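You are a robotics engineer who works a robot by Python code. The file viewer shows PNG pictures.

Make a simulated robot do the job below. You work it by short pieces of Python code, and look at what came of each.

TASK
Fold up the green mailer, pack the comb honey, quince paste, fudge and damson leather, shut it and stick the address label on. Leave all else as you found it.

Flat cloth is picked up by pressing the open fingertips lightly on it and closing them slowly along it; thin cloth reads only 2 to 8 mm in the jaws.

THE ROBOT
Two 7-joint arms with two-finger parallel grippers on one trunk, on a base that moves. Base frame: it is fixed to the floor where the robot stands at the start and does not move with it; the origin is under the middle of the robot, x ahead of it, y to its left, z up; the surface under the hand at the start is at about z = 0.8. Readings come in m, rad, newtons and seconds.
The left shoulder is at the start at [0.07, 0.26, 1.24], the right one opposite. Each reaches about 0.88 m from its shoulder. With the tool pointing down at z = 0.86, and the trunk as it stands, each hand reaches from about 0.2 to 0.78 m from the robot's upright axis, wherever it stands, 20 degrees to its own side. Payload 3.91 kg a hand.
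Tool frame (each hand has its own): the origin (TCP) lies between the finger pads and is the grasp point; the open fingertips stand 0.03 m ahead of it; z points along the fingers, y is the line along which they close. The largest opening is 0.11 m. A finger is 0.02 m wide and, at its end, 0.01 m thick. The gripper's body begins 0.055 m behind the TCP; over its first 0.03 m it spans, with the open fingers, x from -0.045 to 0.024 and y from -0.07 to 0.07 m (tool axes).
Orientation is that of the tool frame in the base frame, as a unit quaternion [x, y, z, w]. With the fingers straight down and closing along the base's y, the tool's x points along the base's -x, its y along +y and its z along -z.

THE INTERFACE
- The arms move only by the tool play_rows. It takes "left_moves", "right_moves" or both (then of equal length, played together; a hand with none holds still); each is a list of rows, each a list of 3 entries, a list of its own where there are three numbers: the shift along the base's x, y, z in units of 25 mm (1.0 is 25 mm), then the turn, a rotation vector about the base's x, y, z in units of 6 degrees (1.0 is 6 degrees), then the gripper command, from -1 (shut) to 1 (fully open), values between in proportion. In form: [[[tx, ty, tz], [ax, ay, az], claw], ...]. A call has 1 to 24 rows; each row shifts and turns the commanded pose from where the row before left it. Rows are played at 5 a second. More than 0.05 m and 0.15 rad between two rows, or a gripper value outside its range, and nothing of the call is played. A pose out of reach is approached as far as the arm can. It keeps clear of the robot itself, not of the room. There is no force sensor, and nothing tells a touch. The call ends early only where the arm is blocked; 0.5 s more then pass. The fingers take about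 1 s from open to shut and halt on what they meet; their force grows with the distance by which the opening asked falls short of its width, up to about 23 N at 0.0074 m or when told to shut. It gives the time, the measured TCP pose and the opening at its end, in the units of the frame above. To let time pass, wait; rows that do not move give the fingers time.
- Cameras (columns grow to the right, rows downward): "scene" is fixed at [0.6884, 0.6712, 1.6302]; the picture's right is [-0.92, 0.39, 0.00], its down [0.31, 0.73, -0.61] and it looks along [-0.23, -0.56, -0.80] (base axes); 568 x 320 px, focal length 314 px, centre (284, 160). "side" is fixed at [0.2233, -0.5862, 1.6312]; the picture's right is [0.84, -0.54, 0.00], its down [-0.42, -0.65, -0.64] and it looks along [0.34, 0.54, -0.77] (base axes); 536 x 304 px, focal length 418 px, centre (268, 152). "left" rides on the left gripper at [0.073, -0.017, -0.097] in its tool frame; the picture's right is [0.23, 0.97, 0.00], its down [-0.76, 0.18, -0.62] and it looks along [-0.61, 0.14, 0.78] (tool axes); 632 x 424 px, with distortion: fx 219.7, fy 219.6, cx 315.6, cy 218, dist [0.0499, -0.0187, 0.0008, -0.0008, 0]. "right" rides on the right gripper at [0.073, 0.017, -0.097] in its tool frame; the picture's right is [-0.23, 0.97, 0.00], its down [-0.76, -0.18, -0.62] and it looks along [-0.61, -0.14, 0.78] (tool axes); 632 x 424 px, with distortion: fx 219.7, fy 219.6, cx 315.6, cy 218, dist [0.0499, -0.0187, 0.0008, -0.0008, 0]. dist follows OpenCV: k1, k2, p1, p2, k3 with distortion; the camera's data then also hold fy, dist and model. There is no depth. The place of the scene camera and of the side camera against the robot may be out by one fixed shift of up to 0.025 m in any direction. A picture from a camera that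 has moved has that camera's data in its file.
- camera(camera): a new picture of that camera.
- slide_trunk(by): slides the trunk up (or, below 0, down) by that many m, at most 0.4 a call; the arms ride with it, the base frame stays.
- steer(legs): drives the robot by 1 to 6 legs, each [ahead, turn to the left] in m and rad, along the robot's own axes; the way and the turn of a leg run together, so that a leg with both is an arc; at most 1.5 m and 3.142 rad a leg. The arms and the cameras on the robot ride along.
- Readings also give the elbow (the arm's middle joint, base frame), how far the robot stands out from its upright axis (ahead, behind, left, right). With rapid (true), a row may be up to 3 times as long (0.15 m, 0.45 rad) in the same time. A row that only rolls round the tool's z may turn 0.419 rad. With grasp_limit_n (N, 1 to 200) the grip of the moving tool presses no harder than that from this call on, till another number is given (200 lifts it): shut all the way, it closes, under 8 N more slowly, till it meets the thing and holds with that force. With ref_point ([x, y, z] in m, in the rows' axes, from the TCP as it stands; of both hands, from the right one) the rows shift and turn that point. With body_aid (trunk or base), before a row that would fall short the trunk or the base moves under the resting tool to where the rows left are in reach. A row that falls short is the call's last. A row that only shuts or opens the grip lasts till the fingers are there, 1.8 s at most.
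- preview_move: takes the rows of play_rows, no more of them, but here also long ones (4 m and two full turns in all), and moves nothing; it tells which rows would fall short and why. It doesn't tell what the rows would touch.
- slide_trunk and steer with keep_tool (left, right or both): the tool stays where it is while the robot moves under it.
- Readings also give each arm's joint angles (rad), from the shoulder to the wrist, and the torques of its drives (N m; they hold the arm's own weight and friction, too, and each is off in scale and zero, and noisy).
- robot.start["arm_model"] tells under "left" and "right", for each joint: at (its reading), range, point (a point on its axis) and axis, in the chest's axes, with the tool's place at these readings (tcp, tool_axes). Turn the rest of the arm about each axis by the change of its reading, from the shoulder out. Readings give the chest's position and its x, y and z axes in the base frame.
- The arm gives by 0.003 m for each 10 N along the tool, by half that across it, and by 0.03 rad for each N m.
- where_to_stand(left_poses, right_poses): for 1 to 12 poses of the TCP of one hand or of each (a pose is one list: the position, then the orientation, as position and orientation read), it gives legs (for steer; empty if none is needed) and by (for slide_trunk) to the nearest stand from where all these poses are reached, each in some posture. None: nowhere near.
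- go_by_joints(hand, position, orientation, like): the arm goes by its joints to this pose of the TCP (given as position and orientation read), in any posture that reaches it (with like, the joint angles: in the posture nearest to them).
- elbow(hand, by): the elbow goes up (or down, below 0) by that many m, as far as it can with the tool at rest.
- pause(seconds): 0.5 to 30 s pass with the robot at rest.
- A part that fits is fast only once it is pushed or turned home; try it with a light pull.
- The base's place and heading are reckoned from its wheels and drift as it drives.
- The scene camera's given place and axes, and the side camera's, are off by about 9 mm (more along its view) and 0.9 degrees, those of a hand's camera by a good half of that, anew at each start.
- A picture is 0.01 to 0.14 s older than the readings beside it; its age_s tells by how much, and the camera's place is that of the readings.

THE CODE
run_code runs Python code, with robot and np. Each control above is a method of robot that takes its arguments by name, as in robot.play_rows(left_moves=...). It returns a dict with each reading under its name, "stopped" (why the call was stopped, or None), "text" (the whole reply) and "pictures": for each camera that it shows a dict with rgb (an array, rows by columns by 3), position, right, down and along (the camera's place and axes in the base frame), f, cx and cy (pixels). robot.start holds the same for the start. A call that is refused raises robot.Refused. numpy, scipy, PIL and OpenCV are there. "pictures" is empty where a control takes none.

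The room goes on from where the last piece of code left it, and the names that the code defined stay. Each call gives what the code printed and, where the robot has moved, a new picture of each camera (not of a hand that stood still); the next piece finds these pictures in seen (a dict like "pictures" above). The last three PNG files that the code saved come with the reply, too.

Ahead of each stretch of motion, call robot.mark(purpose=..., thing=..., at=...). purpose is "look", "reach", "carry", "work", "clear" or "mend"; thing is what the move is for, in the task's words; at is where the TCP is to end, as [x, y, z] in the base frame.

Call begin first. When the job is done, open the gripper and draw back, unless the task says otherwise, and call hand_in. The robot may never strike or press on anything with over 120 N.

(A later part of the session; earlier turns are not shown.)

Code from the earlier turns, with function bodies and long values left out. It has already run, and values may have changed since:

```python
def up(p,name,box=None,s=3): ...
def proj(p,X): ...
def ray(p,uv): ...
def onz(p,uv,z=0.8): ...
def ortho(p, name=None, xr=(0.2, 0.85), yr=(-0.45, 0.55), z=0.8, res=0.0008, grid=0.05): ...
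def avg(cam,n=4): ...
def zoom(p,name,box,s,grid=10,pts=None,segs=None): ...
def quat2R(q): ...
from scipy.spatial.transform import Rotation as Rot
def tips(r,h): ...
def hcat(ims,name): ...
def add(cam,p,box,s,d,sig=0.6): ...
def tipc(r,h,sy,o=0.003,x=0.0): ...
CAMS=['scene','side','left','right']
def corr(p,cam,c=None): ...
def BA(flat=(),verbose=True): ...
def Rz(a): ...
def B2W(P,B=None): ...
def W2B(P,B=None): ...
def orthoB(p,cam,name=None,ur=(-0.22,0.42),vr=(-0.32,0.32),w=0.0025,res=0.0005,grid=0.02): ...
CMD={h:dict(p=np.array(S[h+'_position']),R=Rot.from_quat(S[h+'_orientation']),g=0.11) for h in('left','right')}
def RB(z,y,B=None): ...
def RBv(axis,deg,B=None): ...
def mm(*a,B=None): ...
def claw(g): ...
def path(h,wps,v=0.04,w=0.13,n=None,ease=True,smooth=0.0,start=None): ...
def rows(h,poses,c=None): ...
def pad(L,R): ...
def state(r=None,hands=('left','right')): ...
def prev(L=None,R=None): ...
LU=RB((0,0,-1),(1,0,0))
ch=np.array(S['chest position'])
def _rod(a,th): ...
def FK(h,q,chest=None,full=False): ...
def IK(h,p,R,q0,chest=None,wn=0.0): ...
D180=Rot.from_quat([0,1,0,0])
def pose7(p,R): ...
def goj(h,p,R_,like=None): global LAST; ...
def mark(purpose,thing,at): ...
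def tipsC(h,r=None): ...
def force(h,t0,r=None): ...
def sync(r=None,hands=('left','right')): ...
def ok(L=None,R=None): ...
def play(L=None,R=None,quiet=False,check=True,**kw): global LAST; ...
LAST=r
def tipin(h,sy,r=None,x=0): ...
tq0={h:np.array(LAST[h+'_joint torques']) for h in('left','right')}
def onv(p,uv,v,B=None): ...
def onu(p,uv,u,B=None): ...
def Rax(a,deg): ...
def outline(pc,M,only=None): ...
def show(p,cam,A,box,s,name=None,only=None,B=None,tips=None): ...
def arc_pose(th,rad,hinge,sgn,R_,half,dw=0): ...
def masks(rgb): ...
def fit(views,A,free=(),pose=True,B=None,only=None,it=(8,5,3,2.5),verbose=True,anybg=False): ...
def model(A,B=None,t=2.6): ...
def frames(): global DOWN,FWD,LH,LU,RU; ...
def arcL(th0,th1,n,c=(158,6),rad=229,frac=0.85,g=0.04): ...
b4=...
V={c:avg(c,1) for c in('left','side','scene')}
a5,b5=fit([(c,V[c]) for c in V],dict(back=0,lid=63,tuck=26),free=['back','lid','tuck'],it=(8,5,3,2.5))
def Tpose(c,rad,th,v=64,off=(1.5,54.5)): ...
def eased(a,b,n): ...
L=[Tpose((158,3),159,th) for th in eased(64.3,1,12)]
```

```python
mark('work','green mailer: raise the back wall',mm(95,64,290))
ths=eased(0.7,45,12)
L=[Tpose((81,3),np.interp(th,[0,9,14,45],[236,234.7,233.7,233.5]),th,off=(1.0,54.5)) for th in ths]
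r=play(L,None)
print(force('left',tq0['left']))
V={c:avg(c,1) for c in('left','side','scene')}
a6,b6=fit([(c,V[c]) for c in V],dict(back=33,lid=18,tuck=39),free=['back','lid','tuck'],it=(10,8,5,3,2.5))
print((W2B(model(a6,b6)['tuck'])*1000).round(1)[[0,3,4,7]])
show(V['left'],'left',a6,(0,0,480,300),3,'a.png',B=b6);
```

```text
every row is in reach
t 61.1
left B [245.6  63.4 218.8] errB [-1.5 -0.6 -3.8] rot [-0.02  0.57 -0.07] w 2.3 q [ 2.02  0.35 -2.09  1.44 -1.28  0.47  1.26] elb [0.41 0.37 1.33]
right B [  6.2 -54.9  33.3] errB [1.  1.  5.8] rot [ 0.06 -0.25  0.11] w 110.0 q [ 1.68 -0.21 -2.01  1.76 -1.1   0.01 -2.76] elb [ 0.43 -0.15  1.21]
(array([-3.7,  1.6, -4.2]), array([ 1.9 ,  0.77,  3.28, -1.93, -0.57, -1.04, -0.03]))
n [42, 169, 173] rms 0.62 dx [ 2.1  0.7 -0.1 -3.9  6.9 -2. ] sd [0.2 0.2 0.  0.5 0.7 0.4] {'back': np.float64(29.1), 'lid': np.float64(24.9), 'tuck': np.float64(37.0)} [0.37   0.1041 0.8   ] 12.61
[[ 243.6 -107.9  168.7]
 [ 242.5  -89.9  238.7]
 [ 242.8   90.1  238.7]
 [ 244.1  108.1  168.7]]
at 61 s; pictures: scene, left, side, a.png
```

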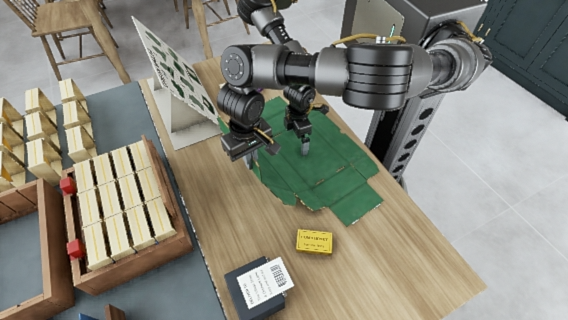

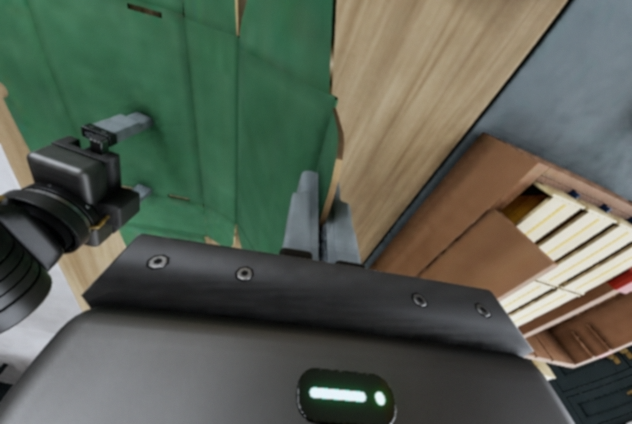

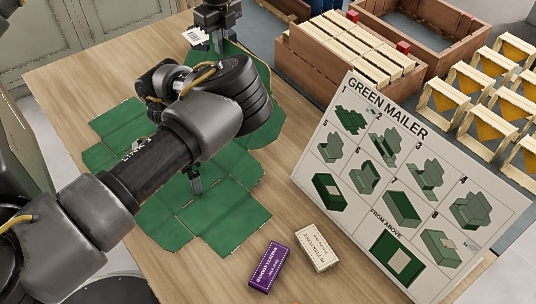

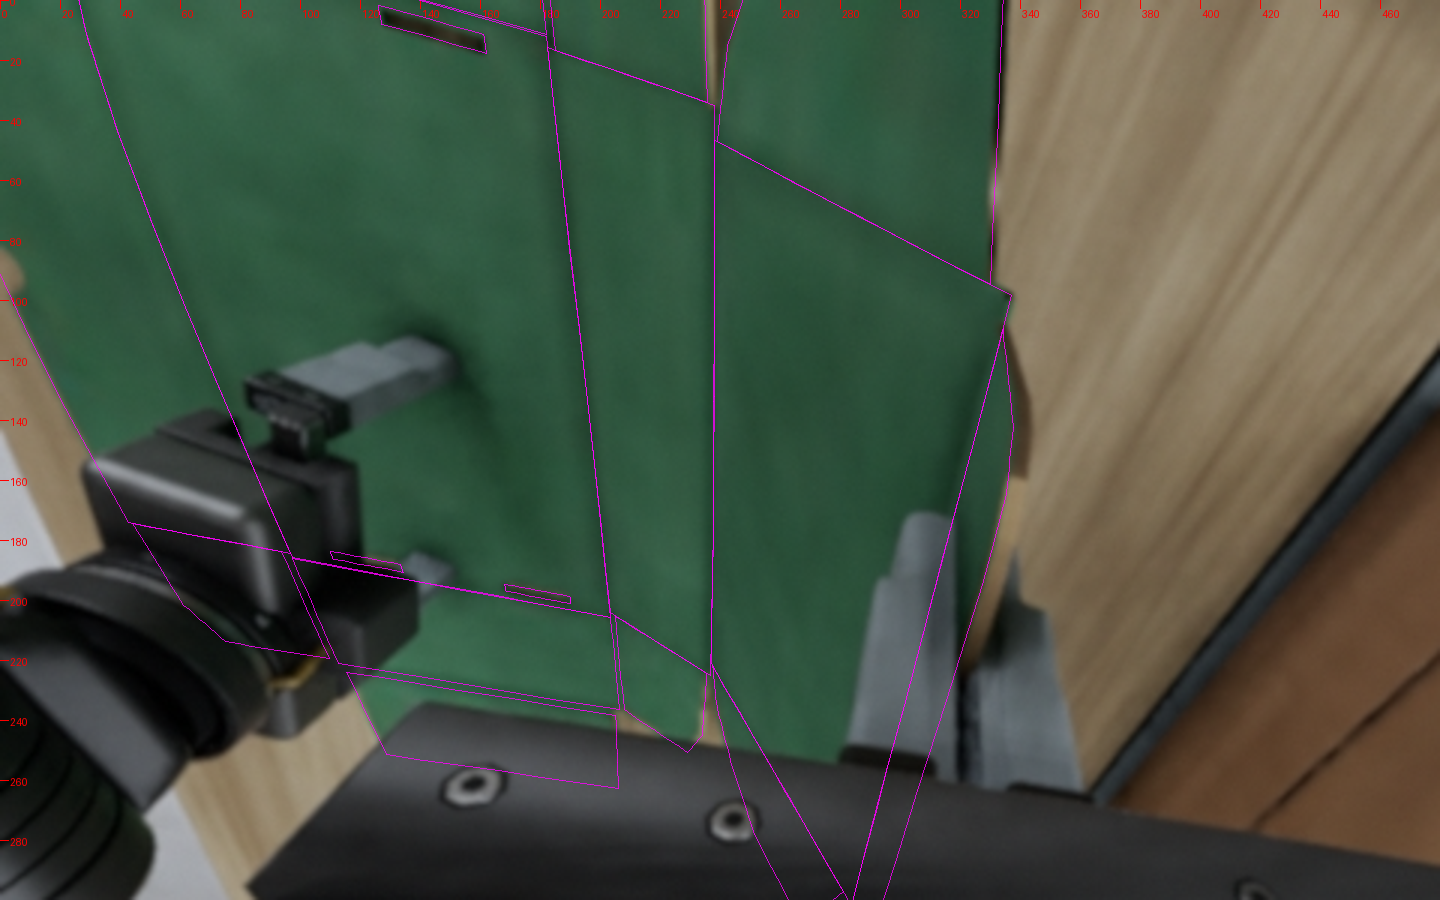

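```python
BOX=b6; frames()
ths=eased(45.4,91,12)
L=[Tpose((81,3),np.interp(th,[45.4,55,91],[232,230.5,230.5]),th,off=(1.0,54.5)) for th in ths]
r=play(L,None)
print(force('left',tq0['left']))
V={c:avg(c,1) for c in('left','side','scene')}
a7,b7=fit([(c,V[c]) for c in V],dict(back=73,lid=25,tuck=-8),free=['back','lid','tuck'],it=(10,8,5,3,2.5))
print((W2B(model(a7,b7)['tuck'])*1000).round(1)[[0,3,4,7]])
show(V['left'],'left',a7,(0,0,480,300),3,'a.png',B=b7);
```

```text
every row is in reach
t 63.9
left B [ 78.8  66.2 286.9] errB [ 0.8  2.2 -1.1] rot [ 0.13 -0.34  0.47] w 2.3 q [ 2.3   0.47 -1.97  2.14 -1.19  0.52  1.86] elb [0.34 0.41 1.4 ]
right B [  4.9 -54.8  32.5] errB [1.7 1.8 5. ] rot [-0.03 -0.11  0.69] w 110.0 q [ 1.68 -0.21 -2.01  1.77 -1.1   0.02 -2.76] elb [ 0.43 -0.15  1.21]
(array([ 1.3, 10.1,  9. ]), array([-5.44, -1.25,  3.9 , -0.63, -0.13,  0.38, -0.04]))
n [106, 163, 216] rms 0.77 dx [-1.7  0.9  0.5  5.1 -7.   3. ] sd [0.2 0.2 0.1 0.2 0.3 0.3] {'back': np.float64(78.1), 'lid': np.float64(18.0), 'tuck': np.float64(-5.0)} [0.3681 0.1047 0.8   ] 13.09
[[  79.3 -106.4  236.1]
 [  77.8  -88.4  306. ]
 [  76.3   91.6  306. ]
 [  77.4  109.6  236.1]]
at 64 s; pictures: scene, left, side, a.png
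```

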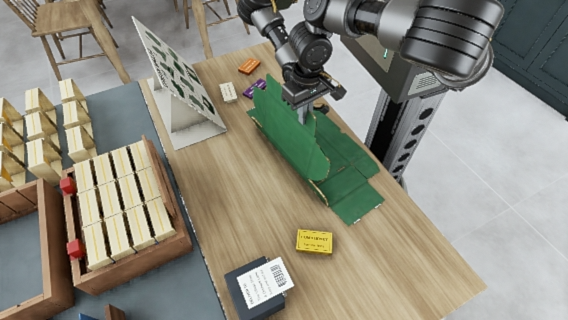

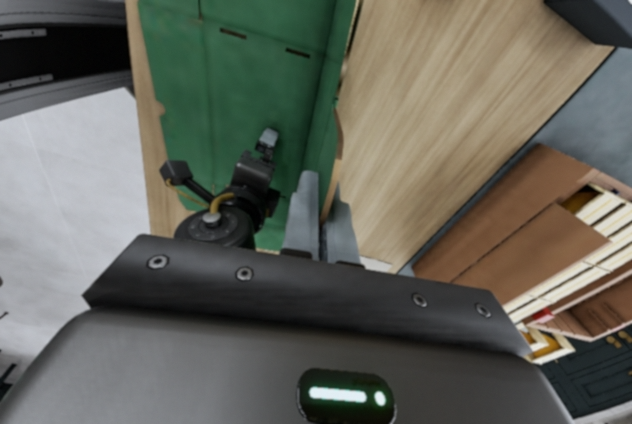

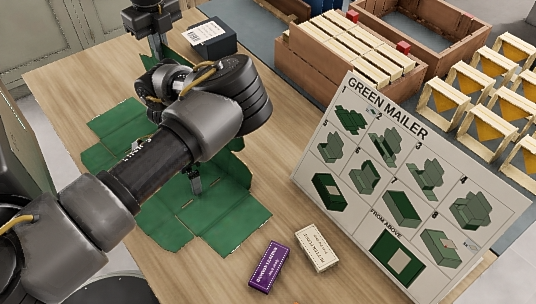

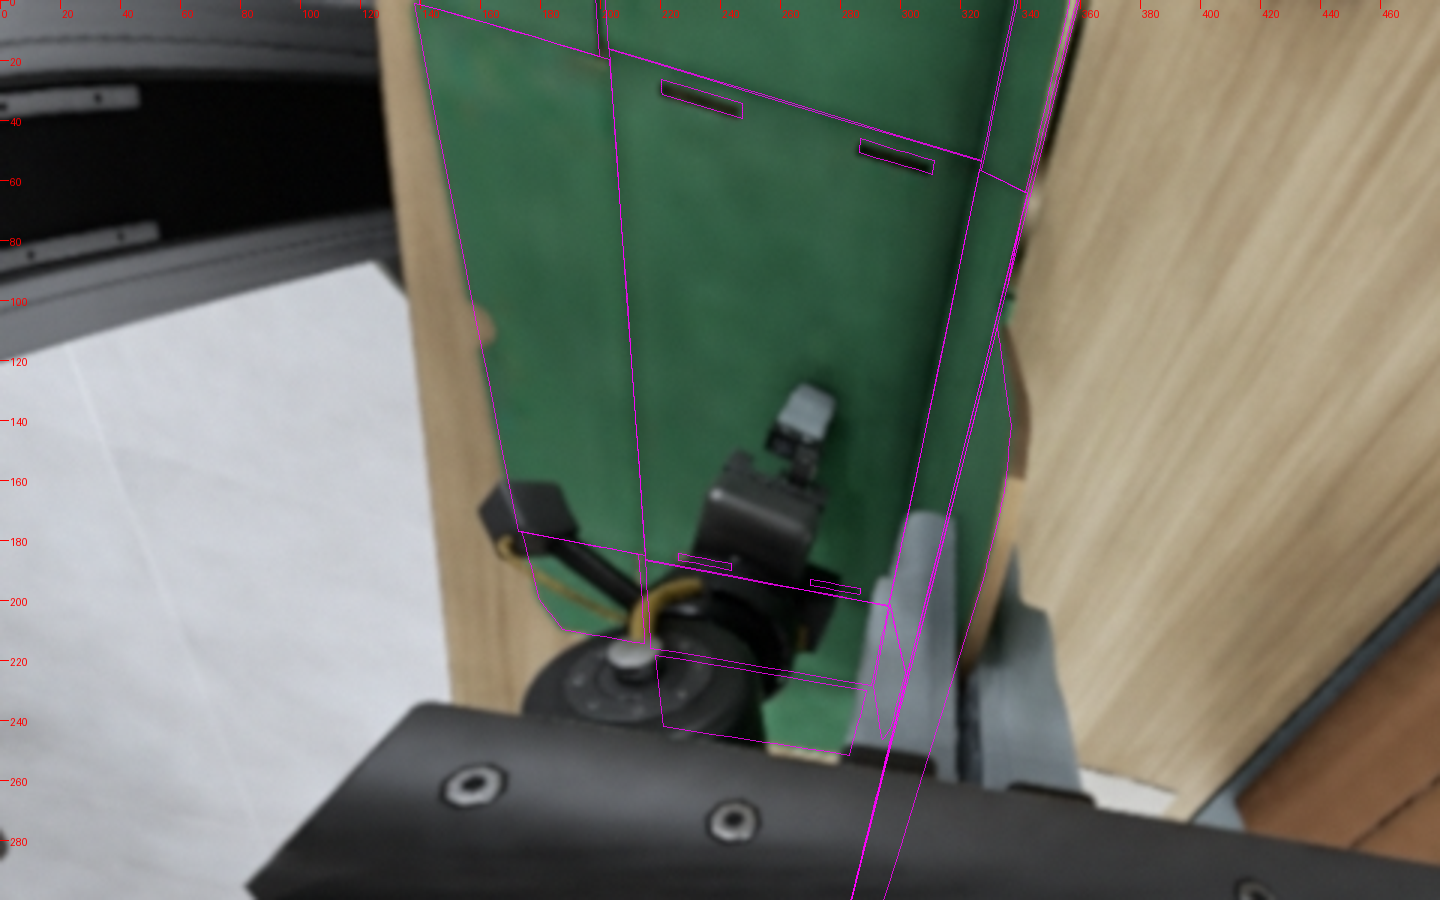

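```python
BOX=b7; frames()
def boxpts(lo,hi,st=0.006):
    ax=[np.linspace(a,b,max(2,int(np.ceil((b-a)/st))+1)) for a,b in zip(lo,hi)]
    G=np.stack(np.meshgrid(*ax,indexing='ij'),-1).reshape(-1,3)
    on=np.zeros(len(G),bool)
    for i in range(3): on|=np.isclose(G[:,i],lo[i])|np.isclose(G[:,i],hi[i])
    return G[on]
def grip_parts(h,g):
    s=-1 if h=='left' else 1; w=g/2; P={}
    for n,k in(('f+',1),('f-',-1)):
        Q=np.vstack([boxpts((-.01,w,.010),(.01,w+.007,.030),0.004),boxpts((-.01,w,-.055),(.01,w+.014,.010),0.005)]); Q[:,1]*=k; P[n]=Q
    e=max(0.062,w+0.016)
    P['body']=np.vstack([boxpts((-.024,-e,-.10),(.024,e,-.055)),boxpts((-.045,-.022,-.105),(-.024,.022,-.057))])
    P['cam']=np.vstack([boxpts((.062,s*.019-.018,-.128),(.102,s*.019+.018,-.088)),boxpts((.03,-.01,-.135),(.07,.01,-.112))])
    th=np.linspace(0,2*np.pi,32); P['flange']=np.array([[.043*np.cos(t),.043*np.sin(t),z] for t in th for z in np.arange(-.15,-.1,.008)])
    return P
def dpoly(X,P):
    n=np.cross(P[1]-P[0],P[2]-P[0]); n/=np.linalg.norm(n); d=(X-P[0])@n; Y=X-d[:,None]*n
    ins=np.ones(len(X),bool); best=np.full(len(X),9.)
    for a,b in zip(P,np.roll(P,-1,0)):
        e=b-a; ins&=(np.cross(e,Y-a)@n)>=0
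        t=np.clip((X-a)@e/(e@e),0,1); best=np.minimum(best,np.linalg.norm(X-a-t[:,None]*e,axis=1))
    return np.where(ins,np.abs(d),best)
def arm_spheres(h,q,chest=None):
    P,Q,pts,ax=FK(h,q,chest,True); out=[]
    for j,r_,hl in((5,.046,.03),(4,.048,.03),(3,.06,.03)):
        for t in(-hl,0,hl): out.append((pts[j]+ax[j]*t,r_,'J%d'%(j+1)))
    for t in np.linspace(0.15,0.85,7): out.append((pts[3]+t*(pts[4]-pts[3]),.046,'fore'))
    for t in np.linspace(0.2,0.9,7): out.append((pts[1]+t*(pts[3]-pts[1]),.058,'upper'))
    return out
def clear(h,p,R_,g,M,q=None,chest=None,skip=(),lim=12):
    res=[]
    for n,Q in grip_parts(h,g).items():
        X=R_.apply(Q)+p
        res.append(((X[:,2].min()-0.8006)*1000,n,'table'))
        for k,P in M.items():
            if k[0]!='s' and (n,k) not in skip: res.append((dpoly(X,P).min()*1000,n,k))
    if q is not None:
        sp=arm_spheres(h,q,chest); X=np.array([s[0] for s in sp]); r_=np.array([s[1] for s in sp])
        for k,P in M.items():
            if k[0]=='s': continue
            d=dpoly(X,P)-r_; res.append((d.min()*1000,sp[d.argmin()][2],k))
        d=X[:,2]-r_-0.8; res.append((d.min()*1000,sp[d.argmin()][2],'table'))
    return [(round(float(d)),a,b) for d,a,b in sorted(res) if d<lim]
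def tip2tcp(tip,R_,y=0.0,x=0.0): return np.array(tip)-R_.apply([x,y,0.030])
q0=LAST['left_joint angles']
for back,left,roll in[(35,0,0),(35,25,0),(30,35,-45),(35,30,-90),(30,45,-90),(40,30,-60),(25,45,-60)]:
    R_=RBv((1,0,0),-left)*RBv((0,1,0),back)*RBv((0,0,1),roll)*LU
    print(back,left,roll,(R_.apply([0,0,1])@Rz(BOX['a'])).round(2))
    for al,ld in((60,20),(108,-22)):
        tip=mm(81+55*np.cos(np.radians(al))+9*np.sin(np.radians(al)),100,3+55*np.sin(np.radians(al))-9*np.cos(np.radians(al)))
        p_=tip2tcp(tip,R_); q,e,m,el=IK('left',p_,R_,q0)
        print('    ',al,round(e,4),round(m,2),q.round(2),clear('left',p_,R_,0,model(dict(back=al,lid=ld,tuck=15)),q))
```

```text
35 0 0 [-0.57  0.   -0.82]
     60 0.0 0.29 [ 1.75  0.37 -2.28  1.44 -1.16  0.83  1.21] [(0, 'body', 'lid'), (0, 'body', 'dL'), (1, 'f-', 'lid'), (1, 'f-', 'back'), (4, 'f-', 'dL'), (9, 'f+', 'back'), (11, 'f+', 'lid'), (11, 'J5', 'tuck')]
     108 0.0 0.35 [ 1.78  0.45 -2.22  1.68 -1.11  0.74  1.39] [(5, 'f-', 'back'), (7, 'body', 'lid'), (7, 'body', 'dL'), (9, 'f+', 'back')]
35 25 0 [-0.57 -0.35 -0.74]
     60 0.0 0.45 [ 1.66  0.63 -2.11  1.51 -1.01  0.83  1.01] [(0, 'body', 'dL'), (0, 'f-', 'back'), (0, 'f-', 'lid'), (1, 'f-', 'dL'), (2, 'f-', 'ebL'), (3, 'body', 'lid'), (7, 'f+', 'back'), (9, 'f+', 'lid')]
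     108 0.0 0.49 [ 1.67  0.73 -2.06  1.73 -0.97  0.72  1.14] [(3, 'f-', 'back'), (7, 'body', 'dL'), (8, 'f+', 'back'), (11, 'body', 'lid')]
30 35 -45 [-0.5  -0.5  -0.71]
     60 0.0 0.56 [ 1.59  0.78 -2.    1.6  -0.91  0.75  0.19] [(0, 'f+', 'back'), (0, 'f-', 'back'), (0, 'body', 'dL'), (0, 'f-', 'lid'), (0, 'f-', 'dL'), (2, 'f-', 'ebL'), (2, 'f+', 'lid'), (6, 'f+', 'dL'), (8, 'body', 'lid'), (10, 'flange', 'dL')]
     108 0.0 0.58 [ 1.59  0.87 -1.95  1.81 -0.89  0.65  0.3 ] [(1, 'f-', 'back'), (5, 'f+', 'back'), (7, 'body', 'dL'), (11, 'f-', 'dL'), (11, 'f-', 'lid')]
35 30 -90 [-0.57 -0.41 -0.71]
     60 0.0 0.48 [ 1.63  0.68 -2.08  1.51 -0.98  0.85 -0.61] [(0, 'f+', 'lid'), (0, 'f+', 'back'), (0, 'body', 'dL'), (0, 'f-', 'back'), (3, 'f-', 'lid'), (4, 'f+', 'dL'), (4, 'f-', 'dL'), (5, 'f-', 'ebL'), (11, 'f+', 'ebL'), (12, 'body', 'lid')]
     108 0.0 0.52 [ 1.64  0.77 -2.03  1.73 -0.94  0.74 -0.48] [(2, 'f-', 'back'), (3, 'f+', 'back'), (11, 'f+', 'lid')]
30 45 -90 [-0.5  -0.61 -0.61]
     60 0.0 0.62 [ 1.5   0.84 -1.93  1.57 -0.84  0.82 -0.71] [(0, 'f+', 'back'), (0, 'f-', 'back'), (0, 'body', 'dL'), (0, 'f+', 'lid'), (2, 'f+', 'dL'), (4, 'f-', 'ebL'), (5, 'body', 'lid'), (5, 'f+', 'ebL'), (6, 'f-', 'dL'), (7, 'f-', 'lid')]
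     108 0.0 0.64 [ 1.49  0.94 -1.88  1.78 -0.82  0.72 -0.61] [(0, 'f-', 'back'), (2, 'f+', 'back'), (11, 'f+', 'lid'), (11, 'f-', 'ebL')]
40 30 -60 [-0.64 -0.38 -0.66]
     60 0.0 0.42 [ 1.63  0.6  -2.14  1.4  -1.02  0.98 -0.17] [(0, 'f+', 'back'), (0, 'f-', 'back'), (3, 'body', 'dL'), (3, 'f-', 'ebL'), (4, 'f-', 'lid'), (4, 'f+', 'lid'), (4, 'f-', 'dL'), (8, 'f+', 'dL')]
     108 0.0 0.49 [ 1.64  0.71 -2.07  1.64 -0.97  0.86 -0.03] [(2, 'f-', 'back'), (5, 'f+', 'back')]
25 45 -60 [-0.42 -0.64 -0.64]
     60 0.0 0.66 [ 1.48  0.91 -1.87  1.66 -0.81  0.71 -0.13] [(0, 'f+', 'back'), (0, 'f-', 'back'), (0, 'body', 'dL'), (1, 'f+', 'lid'), (1, 'f-', 'ebL'), (2, 'f+', 'dL'), (2, 'f-', 'dL'), (2, 'f-', 'lid'), (3, 'flange', 'dL'), (7, 'f+', 'ebL')]
     108 0.0 0.66 [ 1.46  1.   -1.83  1.86 -0.79  0.61 -0.05] [(0, 'f-', 'back'), (3, 'body', 'dL'), (4, 'f+', 'back'), (8, 'f-', 'ebL'), (12, 'f-', 'lid')]
at 64 s; pictures: none, as the robot has not moved
```

```python
mark('clear','green mailer: let go of the lid',mm(165,165,280))
L=[Tpose((81,3),231,th,off=(1.0,54.5)) for th in (89,84,79)]
L+=path('left',[(mm(140,64,280),LU,0.05),(mm(148,75,281),LU,0.08),(mm(165,165,280),LU,0.08)],start=L[-1],v=0.03,smooth=0.7)
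cR=CMD['right']; tipR=cR['p']+cR['R'].apply([0,0,0.0305])
Rt=Rot.from_rotvec([0,np.radians(10),0])*cR['R']
# roll over the rear edge of the fingertips
edge=tipR+np.array([0.009,0,0]); pR=edge+Rot.from_rotvec([0,np.radians(10),0]).apply(cR['p']-edge)
print(Rt.apply([0,0,1]),pR-cR['p'])
R=[(cR['p'],cR['R'],0.11)]*5+path('right',[(pR,Rt,0.11)],n=len(L)-5)
r=play(L,R)
print(force('right',np.array([26.76,1.62,10.37,-1.07,0.08,-0.21,0.0])))
V={c:avg(c,1) for c in('left','side','scene')}
a8,b8=fit([(c,V[c]) for c in V],dict(back=60,lid=18,tuck=12),free=['back','lid','tuck'],it=(12,8,5,3,2.5))
show(V['left'],'left',a8,(0,0,480,300),3,'a.png',B=b8); show(V['scene'],'scene',a8,(200,50,400,250),6,'b.png',B=b8);
```

```text
[-0.17364818  0.         -0.98480775] [0.005433   0.         0.00109947]
every row is in reach
t 66.5
left B [163.5 165.2 277.9] errB [-1.5  0.2 -2.1] rot [-0.07  0.09 -0.02] w 80.5 q [ 2.32  0.65 -2.18  1.92 -1.26  0.5   1.4 ] elb [0.32 0.47 1.38]
right B [ 10.6 -56.3  34.1] errB [0.9 2.5 5.5] rot [-0.02 -0.25  0.46] w 110.0 q [ 1.66 -0.18 -2.    1.64 -1.08  0.22 -2.9 ] elb [ 0.43 -0.16  1.2 ]
(array([ 0.4, -0.4, 21.6]), array([-6.78, -1.61, -5.64, -0.06, -0.5 ,  0.  ,  0.05]))
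n [87, 145, 99] rms 0.39 dx [  0.5  -0.4  -0.2 -34.6  50.2   0. ] sd [ 0.1  0.2  0.   0.5  0.8 35. ] {'back': np.float64(25.4), 'lid': np.float64(68.2), 'tuck': np.float64(12.0)} [0.3686 0.1044 0.8   ] 12.93
at 67 s; pictures: scene, right, left, side, a.png, b.png
```

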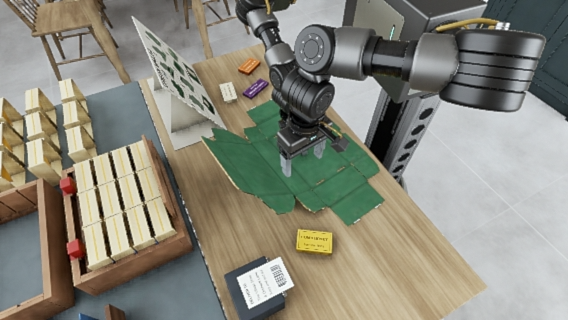

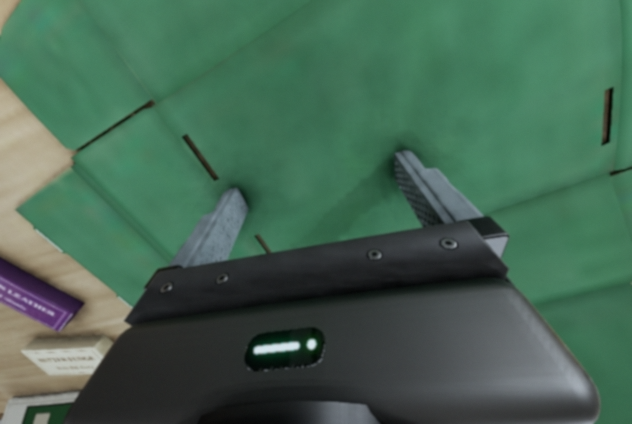

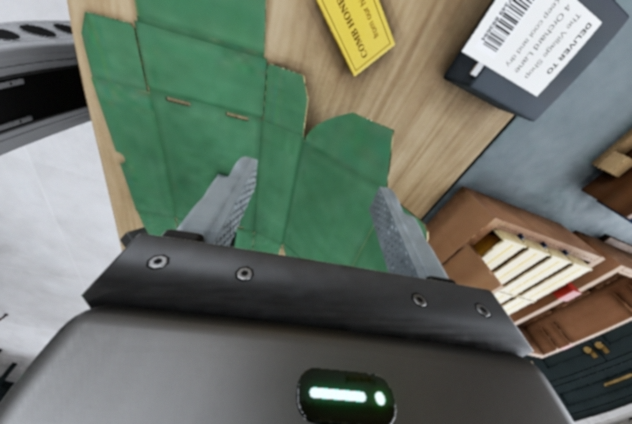

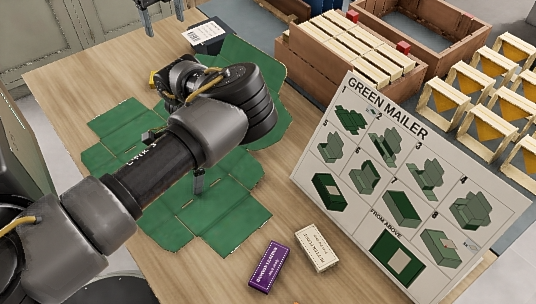

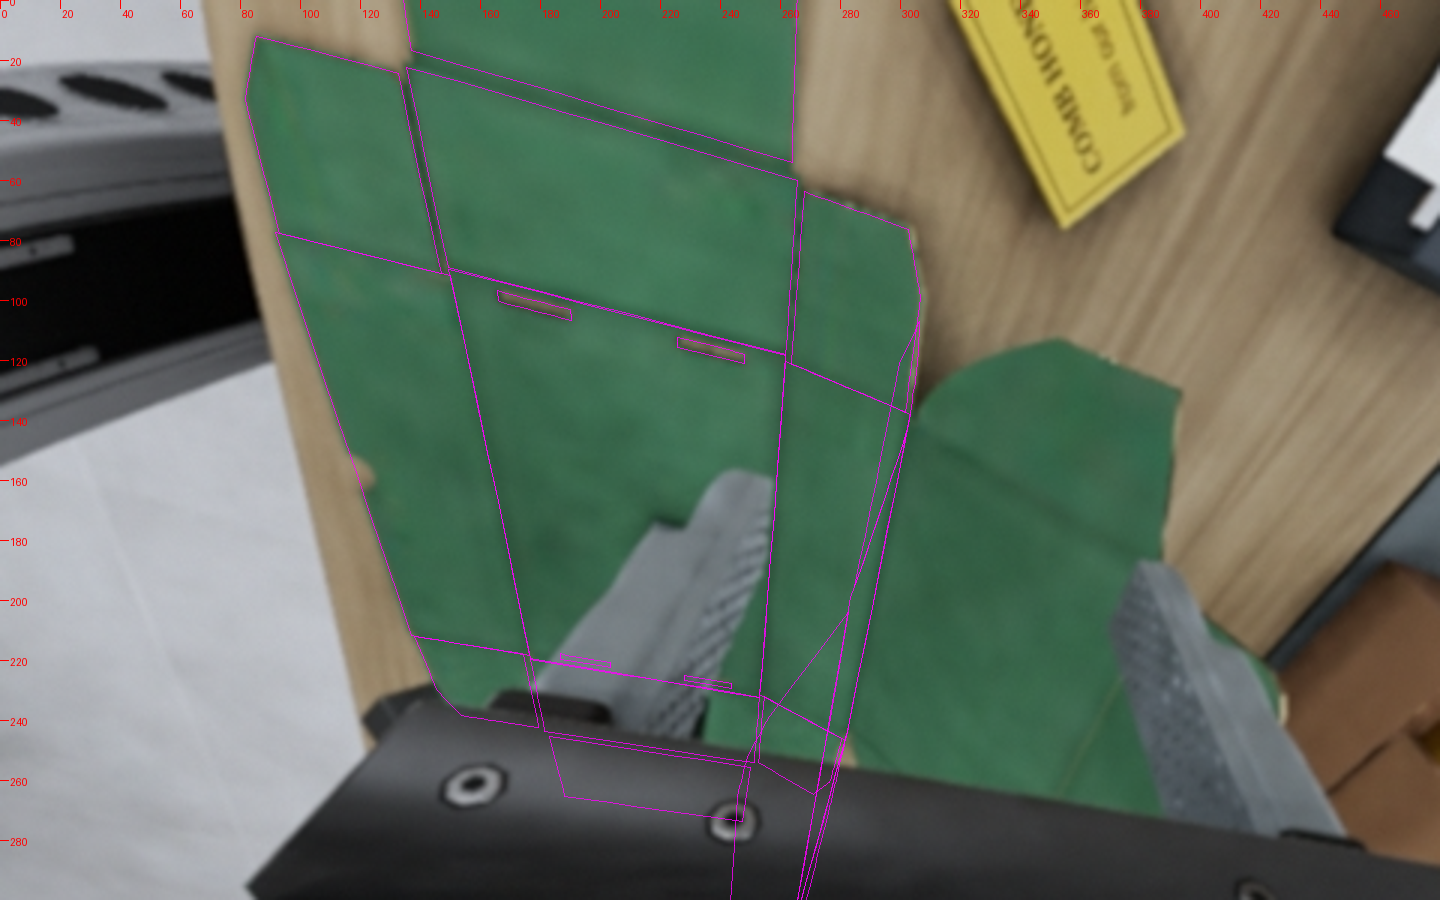

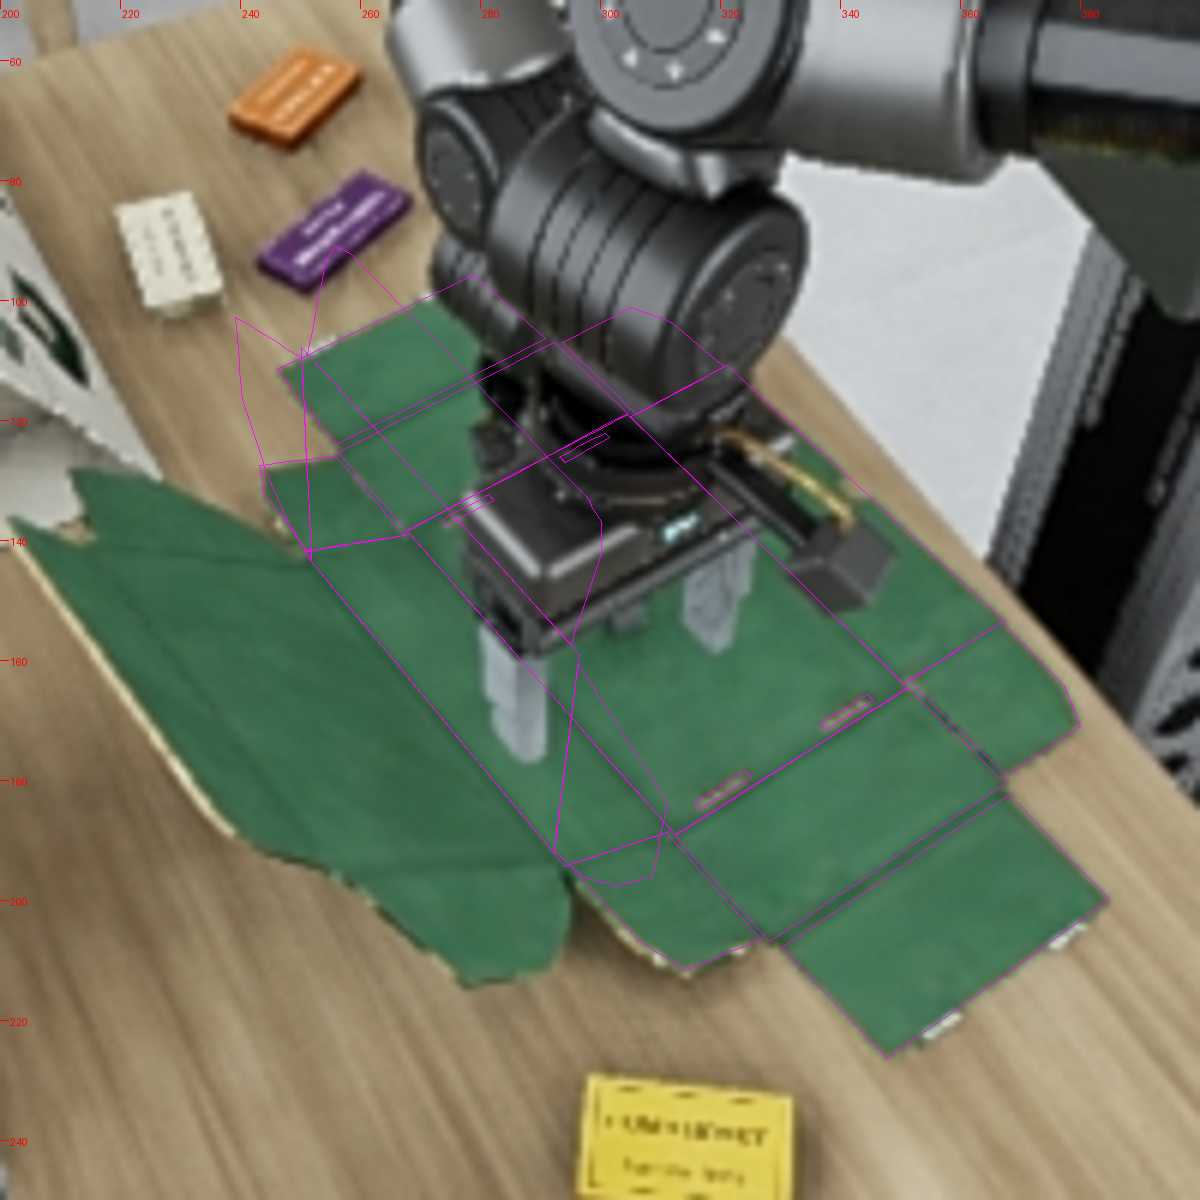

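```python
V={c:avg(c,2) for c in CAMS}
for l0,t0 in((5,10),(12,20)):
    a8,b8=fit([(c,V[c]) for c in V],dict(back=25,lid=l0,tuck=t0),free=['back','lid','tuck','dL','dR'],it=(14,10,8,5,3,2.5))
show(V['left'],'left',a8,(0,0,480,300),3,'a.png',B=b8); show(V['scene'],'scene',a8,(180,80,400,250),6,'b.png',B=b8); show(V['side'],'side',a8,(70,10,320,270),4,'c.png',B=b8);
```

```text
n [180, 179, 99, 11] rms 0.52 dx [ 0.2  0.1 -0.1 -2.2 12.7  9.9  2.   0.7] sd [0.1 0.2 0.  0.6 0.8 0.8 0.8 1.2] {'back': np.float64(22.8), 'lid': np.float64(17.7), 'tuck': np.float64(19.9), 'dL': np.float64(2.0), 'dR': np.float64(0.7)} [0.3682 0.1048 0.8   ] 12.97
n [180, 179, 99, 11] rms 0.52 dx [ 0.2  0.1 -0.1 -2.2  5.7 -0.1  2.   0.7] sd [0.1 0.2 0.  0.6 0.8 0.8 0.8 1.2] {'back': np.float64(22.8), 'lid': np.float64(17.7), 'tuck': np.float64(19.9), 'dL': np.float64(2.0), 'dR': np.float64(0.7)} [0.3682 0.1048 0.8   ] 12.97
at 67 s; pictures: a.png, b.png, c.png
```

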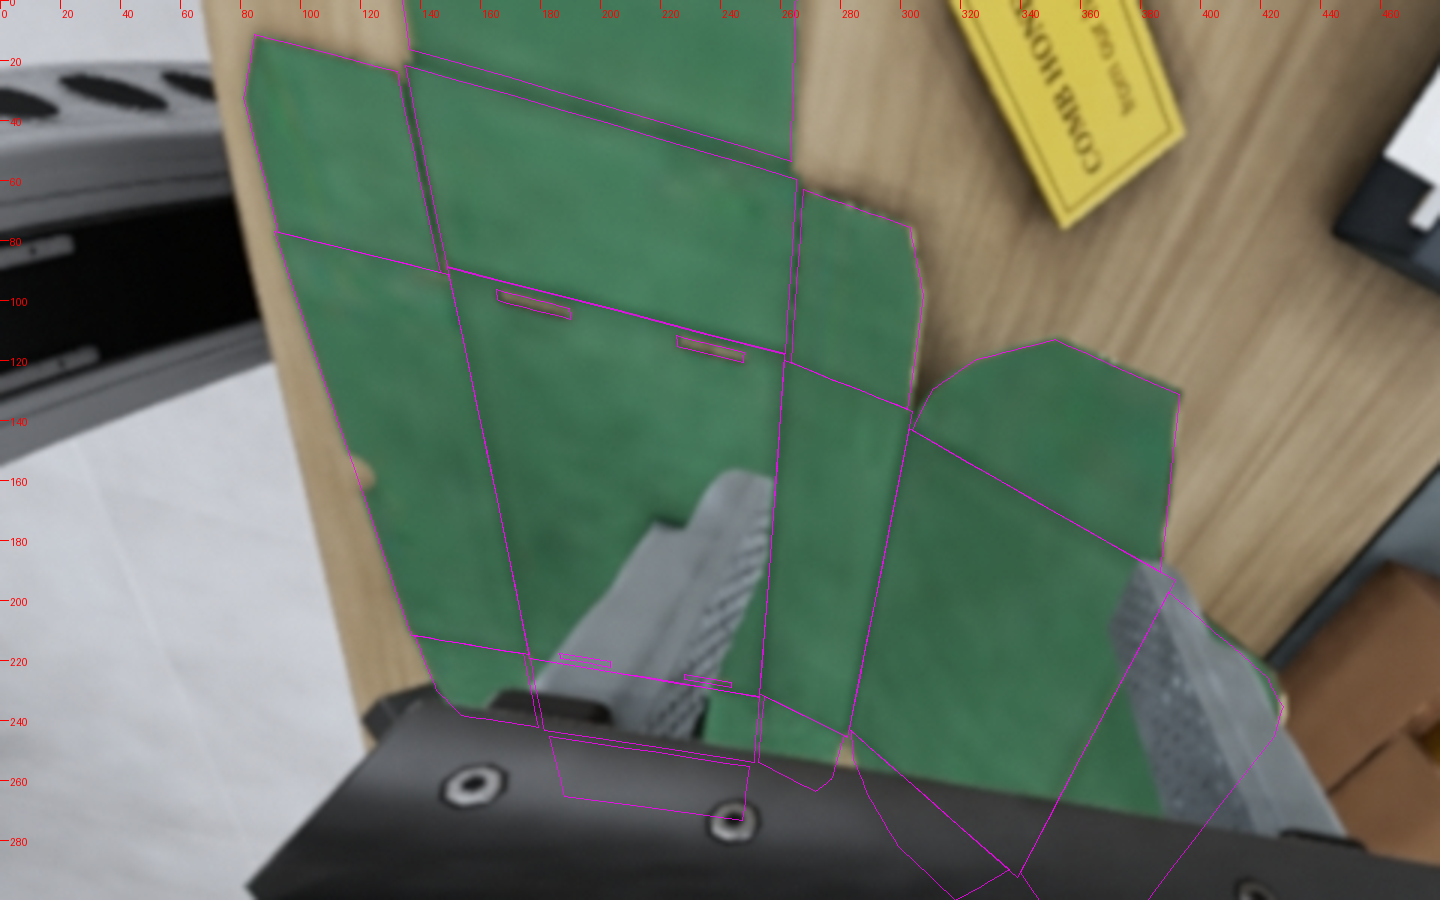

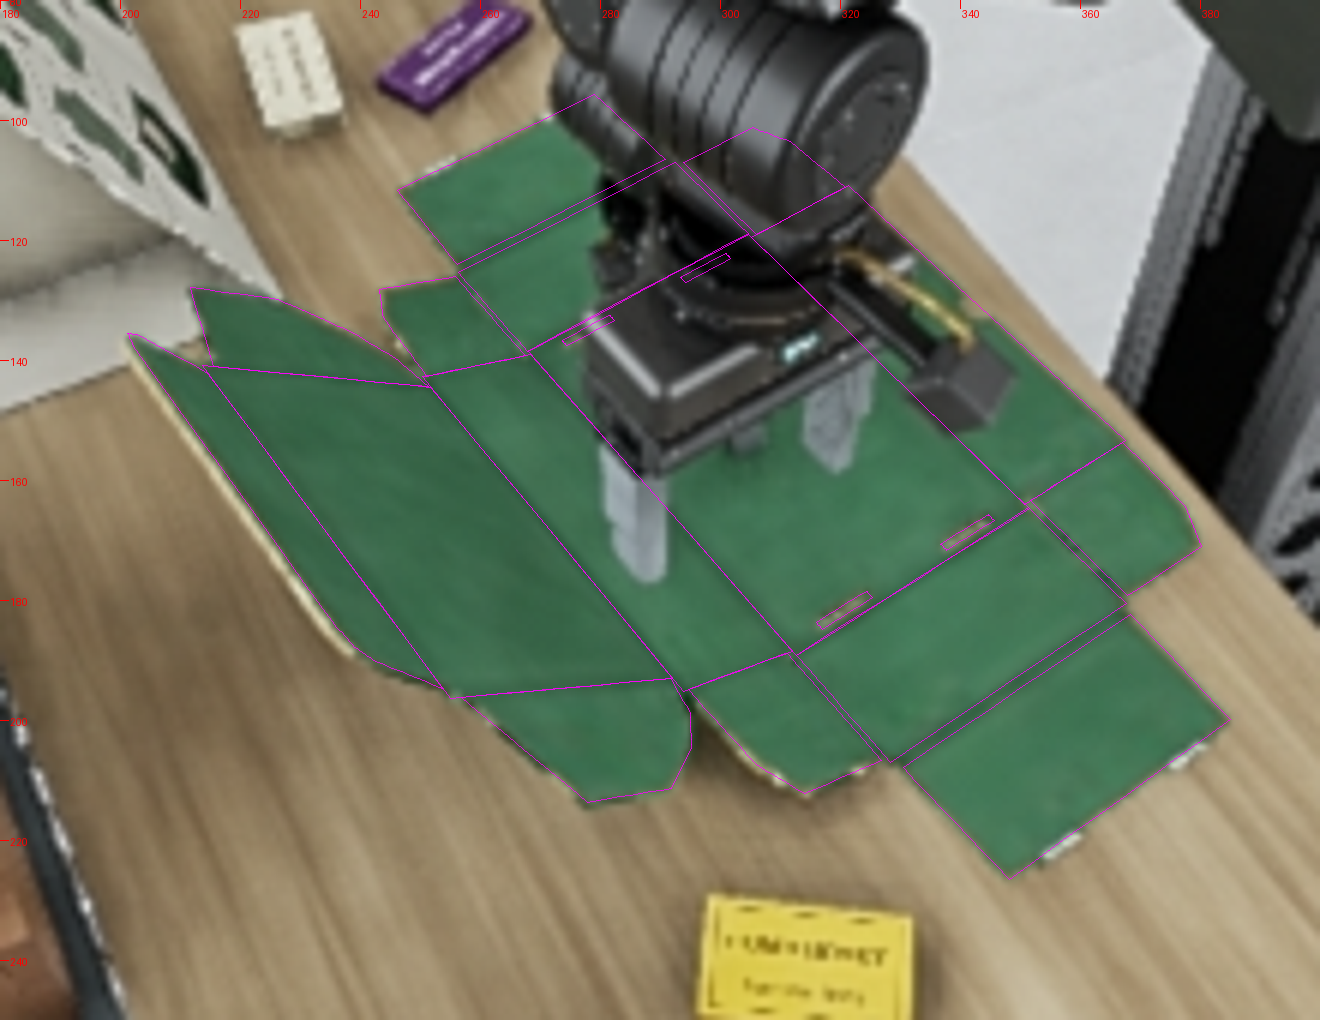

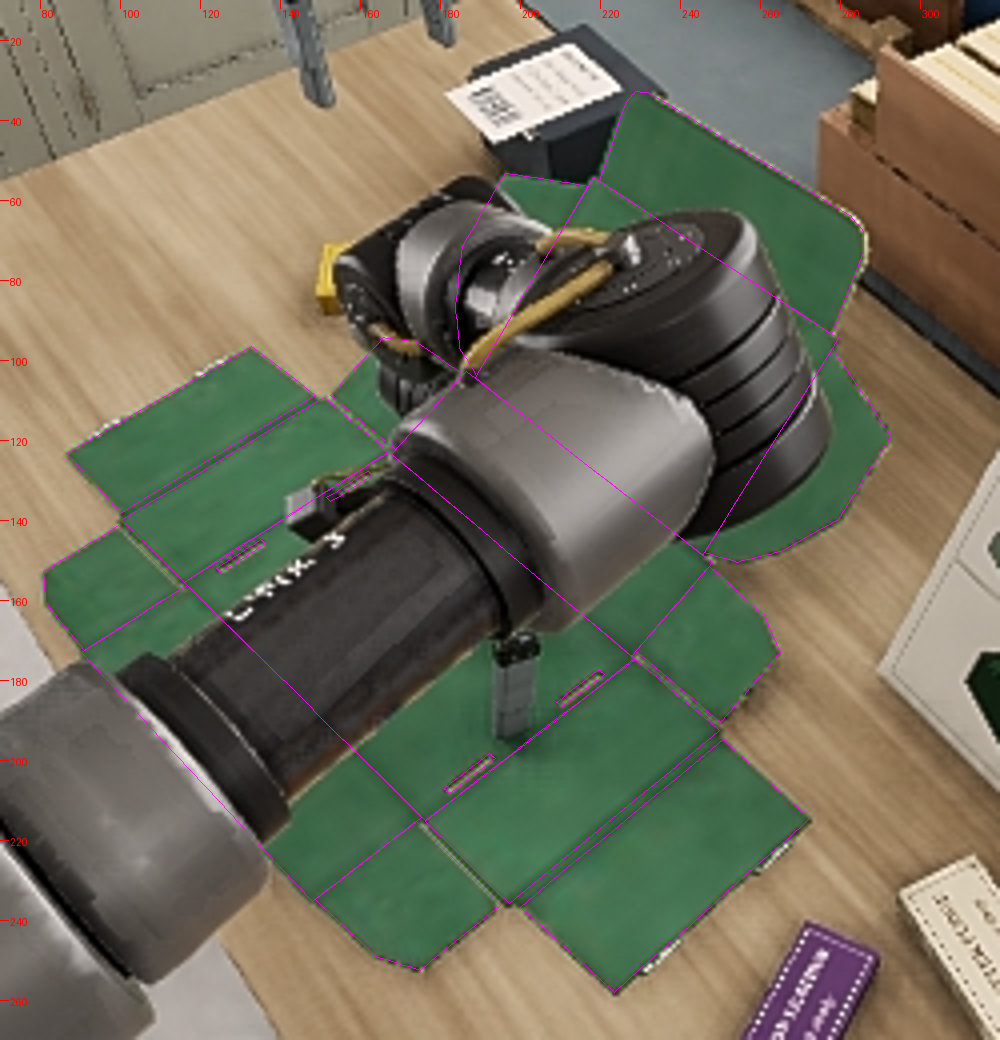

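```python
BOX=b8; frames(); ANG=dict(back=23,lid=18,tuck=20)
LF=RBv((0,1,0),-2)*LU
for dz in(0.02,0.04,0.06):
    print('dz',dz)
    for h,n,p,R_ in [('left','hook',mm(-106,65,32),LF),('left','mid',mm(-90,65,90),LF),('left','over',mm(-15,65,70),LU),('left','via',mm(20,110,190),LU),('right','hold',CMD['right']['p'],CMD['right']['R']),('right','holdv',CMD['right']['p'],D180)]:
        q,e,m,el=IK(h,p,R_,LAST[h+'_joint angles'],ch+[0,0,dz]); print('  ',h,n,round(e,4),round(m,2),q.round(2),el.round(2))
print(LAST['chest position'])
```

```text
dz 0.02
   left hook 0.0002 0.12 [ 1.41  0.03 -2.31  2.4  -1.17 -0.66  2.53] [0.44 0.25 1.18]
   left mid 0.0005 0.0 [ 1.65 -0.01 -2.32  2.51 -1.04 -0.55  2.58] [0.45 0.23 1.27]
   left over 0.0001 0.24 [ 1.58  0.3  -2.18  2.27 -1.08 -0.38  2.1 ] [0.44 0.35 1.25]
   left via 0.0002 0.08 [ 1.96  0.49 -2.18  2.43 -1.04 -0.07  2.05] [0.4  0.41 1.38]
   right hold 0.0002 0.11 [ 1.58 -0.28 -2.29  1.52 -0.81  0.21 -2.89] [ 0.43 -0.13  1.24]
   right holdv 0.0001 0.14 [ 1.53 -0.26 -2.18  1.61 -0.97 -0.06 -2.85] [ 0.43 -0.14  1.23]
dz 0.04
   left hook 0.0001 0.18 [ 1.35  0.07 -2.3   2.34 -1.18 -0.69  2.45] [0.43 0.26 1.18]
   left mid 0.0003 0.05 [ 1.55  0.04 -2.29  2.47 -1.12 -0.57  2.54] [0.45 0.25 1.25]
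   left over 0.0 0.29 [ 1.52  0.31 -2.18  2.23 -1.08 -0.41  2.06] [0.44 0.35 1.24]
   left via 0.0001 0.1 [ 1.89  0.49 -2.18  2.41 -1.05 -0.13  2.03] [0.4  0.41 1.37]
   right hold 0.0002 0.09 [ 1.54 -0.3  -2.32  1.48 -0.79  0.2  -2.91] [ 0.42 -0.13  1.25]
   right holdv 0.0002 0.13 [ 1.49 -0.27 -2.22  1.57 -0.94 -0.07 -2.87] [ 0.43 -0.14  1.24]
dz 0.06
   left hook 0.0001 0.24 [ 1.29  0.1  -2.29  2.27 -1.18 -0.71  2.37] [0.43 0.28 1.18]
   left mid 0.0002 0.1 [ 1.48  0.07 -2.29  2.42 -1.14 -0.61  2.49] [0.45 0.26 1.25]
   left over 0.0 0.34 [ 1.46  0.32 -2.17  2.18 -1.08 -0.44  2.01] [0.43 0.35 1.24]
   left via 0.0001 0.13 [ 1.83  0.49 -2.18  2.39 -1.07 -0.18  2.01] [0.41 0.41 1.37]
   right hold 0.0003 0.07 [ 1.5  -0.31 -2.36  1.43 -0.77  0.2  -2.93] [ 0.42 -0.12  1.25]
   right holdv 0.0002 0.11 [ 1.46 -0.29 -2.27  1.52 -0.9  -0.08 -2.89] [ 0.42 -0.13  1.24]
[-0.0004, 0.0, 1.1804]
at 67 s; pictures: none, as the robot has not moved
```

```python
mark('reach','green mailer: front wall edge',mm(-107,65,32))
cR=dict(CMD['right'])
r=robot.slide_trunk(by=0.115,keep_tool='both'); LAST=r; print(r['stopped'],r['chest position']); state(r)
print(r['right_joint torques'])
def grav(h,r=None):
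    r=r or LAST
    P,Q,pts,ax=FK(h,r[h+'_joint angles'],np.array(r['chest position']),True); return P,pts,ax
L=path('left',[(mm(60,130,190),LU,0.11),(mm(-60,85,85),LF,0.11),(mm(-107,65,45),LF,0.11)],smooth=1.2)
ok(L)
```

```text
None [0.0002, 0.0004, 1.2956]
left B [162.5 165.8 278. ] errB [-2.   0.5 -2. ] rot [-0.07  0.09 -0.02] w 80.5 q [ 2.09  0.66 -2.24  1.97 -1.12  0.25  1.45] elb [0.35 0.47 1.44]
right B [ 10.6 -56.4  34.1] errB [0.9 2.5 5.5] rot [-0.02 -0.25  0.46] w 110.0 q [ 1.46 -0.26 -2.22  1.42 -0.92  0.15 -3.01] elb [ 0.42 -0.14  1.24]
[19.06, 0.13, 3.49, -1.13, -0.26, -0.48, 0.06]
every row is in reach
at 69 s; pictures: scene, side
```

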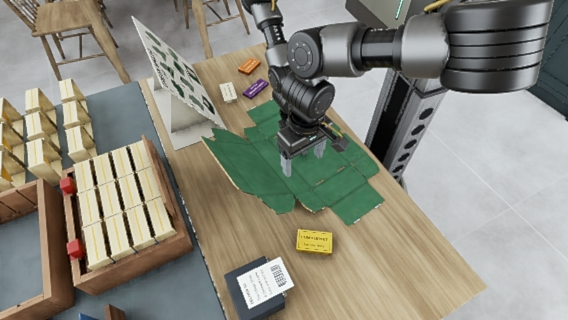

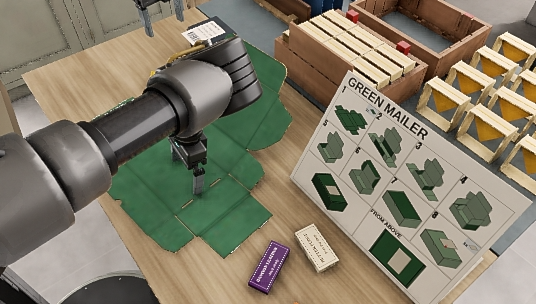

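```python
R=path('right',[(CMD['right']['p']+np.array([0,0,-0.004]),None,None)],n=len(L))
r=play(L,R); print(r['right_joint torques'],r['chest position'])
V={c:avg(c,2) for c in CAMS}
a9,b9=fit([(c,V[c]) for c in V],ANG,free=['back','lid','tuck'])
print(tipin('left',-1).round(1),tipin('left',1).round(1))
show(V['left'],'left',a9,(0,0,480,300),3,'a.png',B=b9,tips='left');
```

```text
every row is in reach
t 71.5
left B [-108.3   63.5   43.6] errB [-1.3 -1.5 -1.4] rot [-0.13  0.14  0.1 ] w 107.6 q [ 1.35  0.06 -2.3   2.33 -1.17 -0.69  2.45] elb [0.43 0.26 1.19]
right B [ 10.5 -56.4  34. ] errB [0.8 2.5 9.4] rot [-0.03 -0.36  0.57] w 110.0 q [ 1.46 -0.26 -2.22  1.42 -0.92  0.15 -3.01] elb [ 0.42 -0.14  1.23]
[14.71, 0.64, 0.92, -1.01, 0.0, -0.98, -0.01] [-0.0013, 0.0006, 1.2936]
n [171, 128, 20, 11] rms 0.55 dx [-1.   0.   0.2  0.  -1.   0.1] sd [0.1 0.2 0.  0.7 1.  0.8] {'back': np.float64(23.0), 'lid': np.float64(17.0), 'tuck': np.float64(20.1)} [0.3673 0.1046 0.8   ] 13.12
[-161.1   63.4   11.9] [-53.5  63.6  15.4]
at 71 s; pictures: scene, left, side, a.png
```

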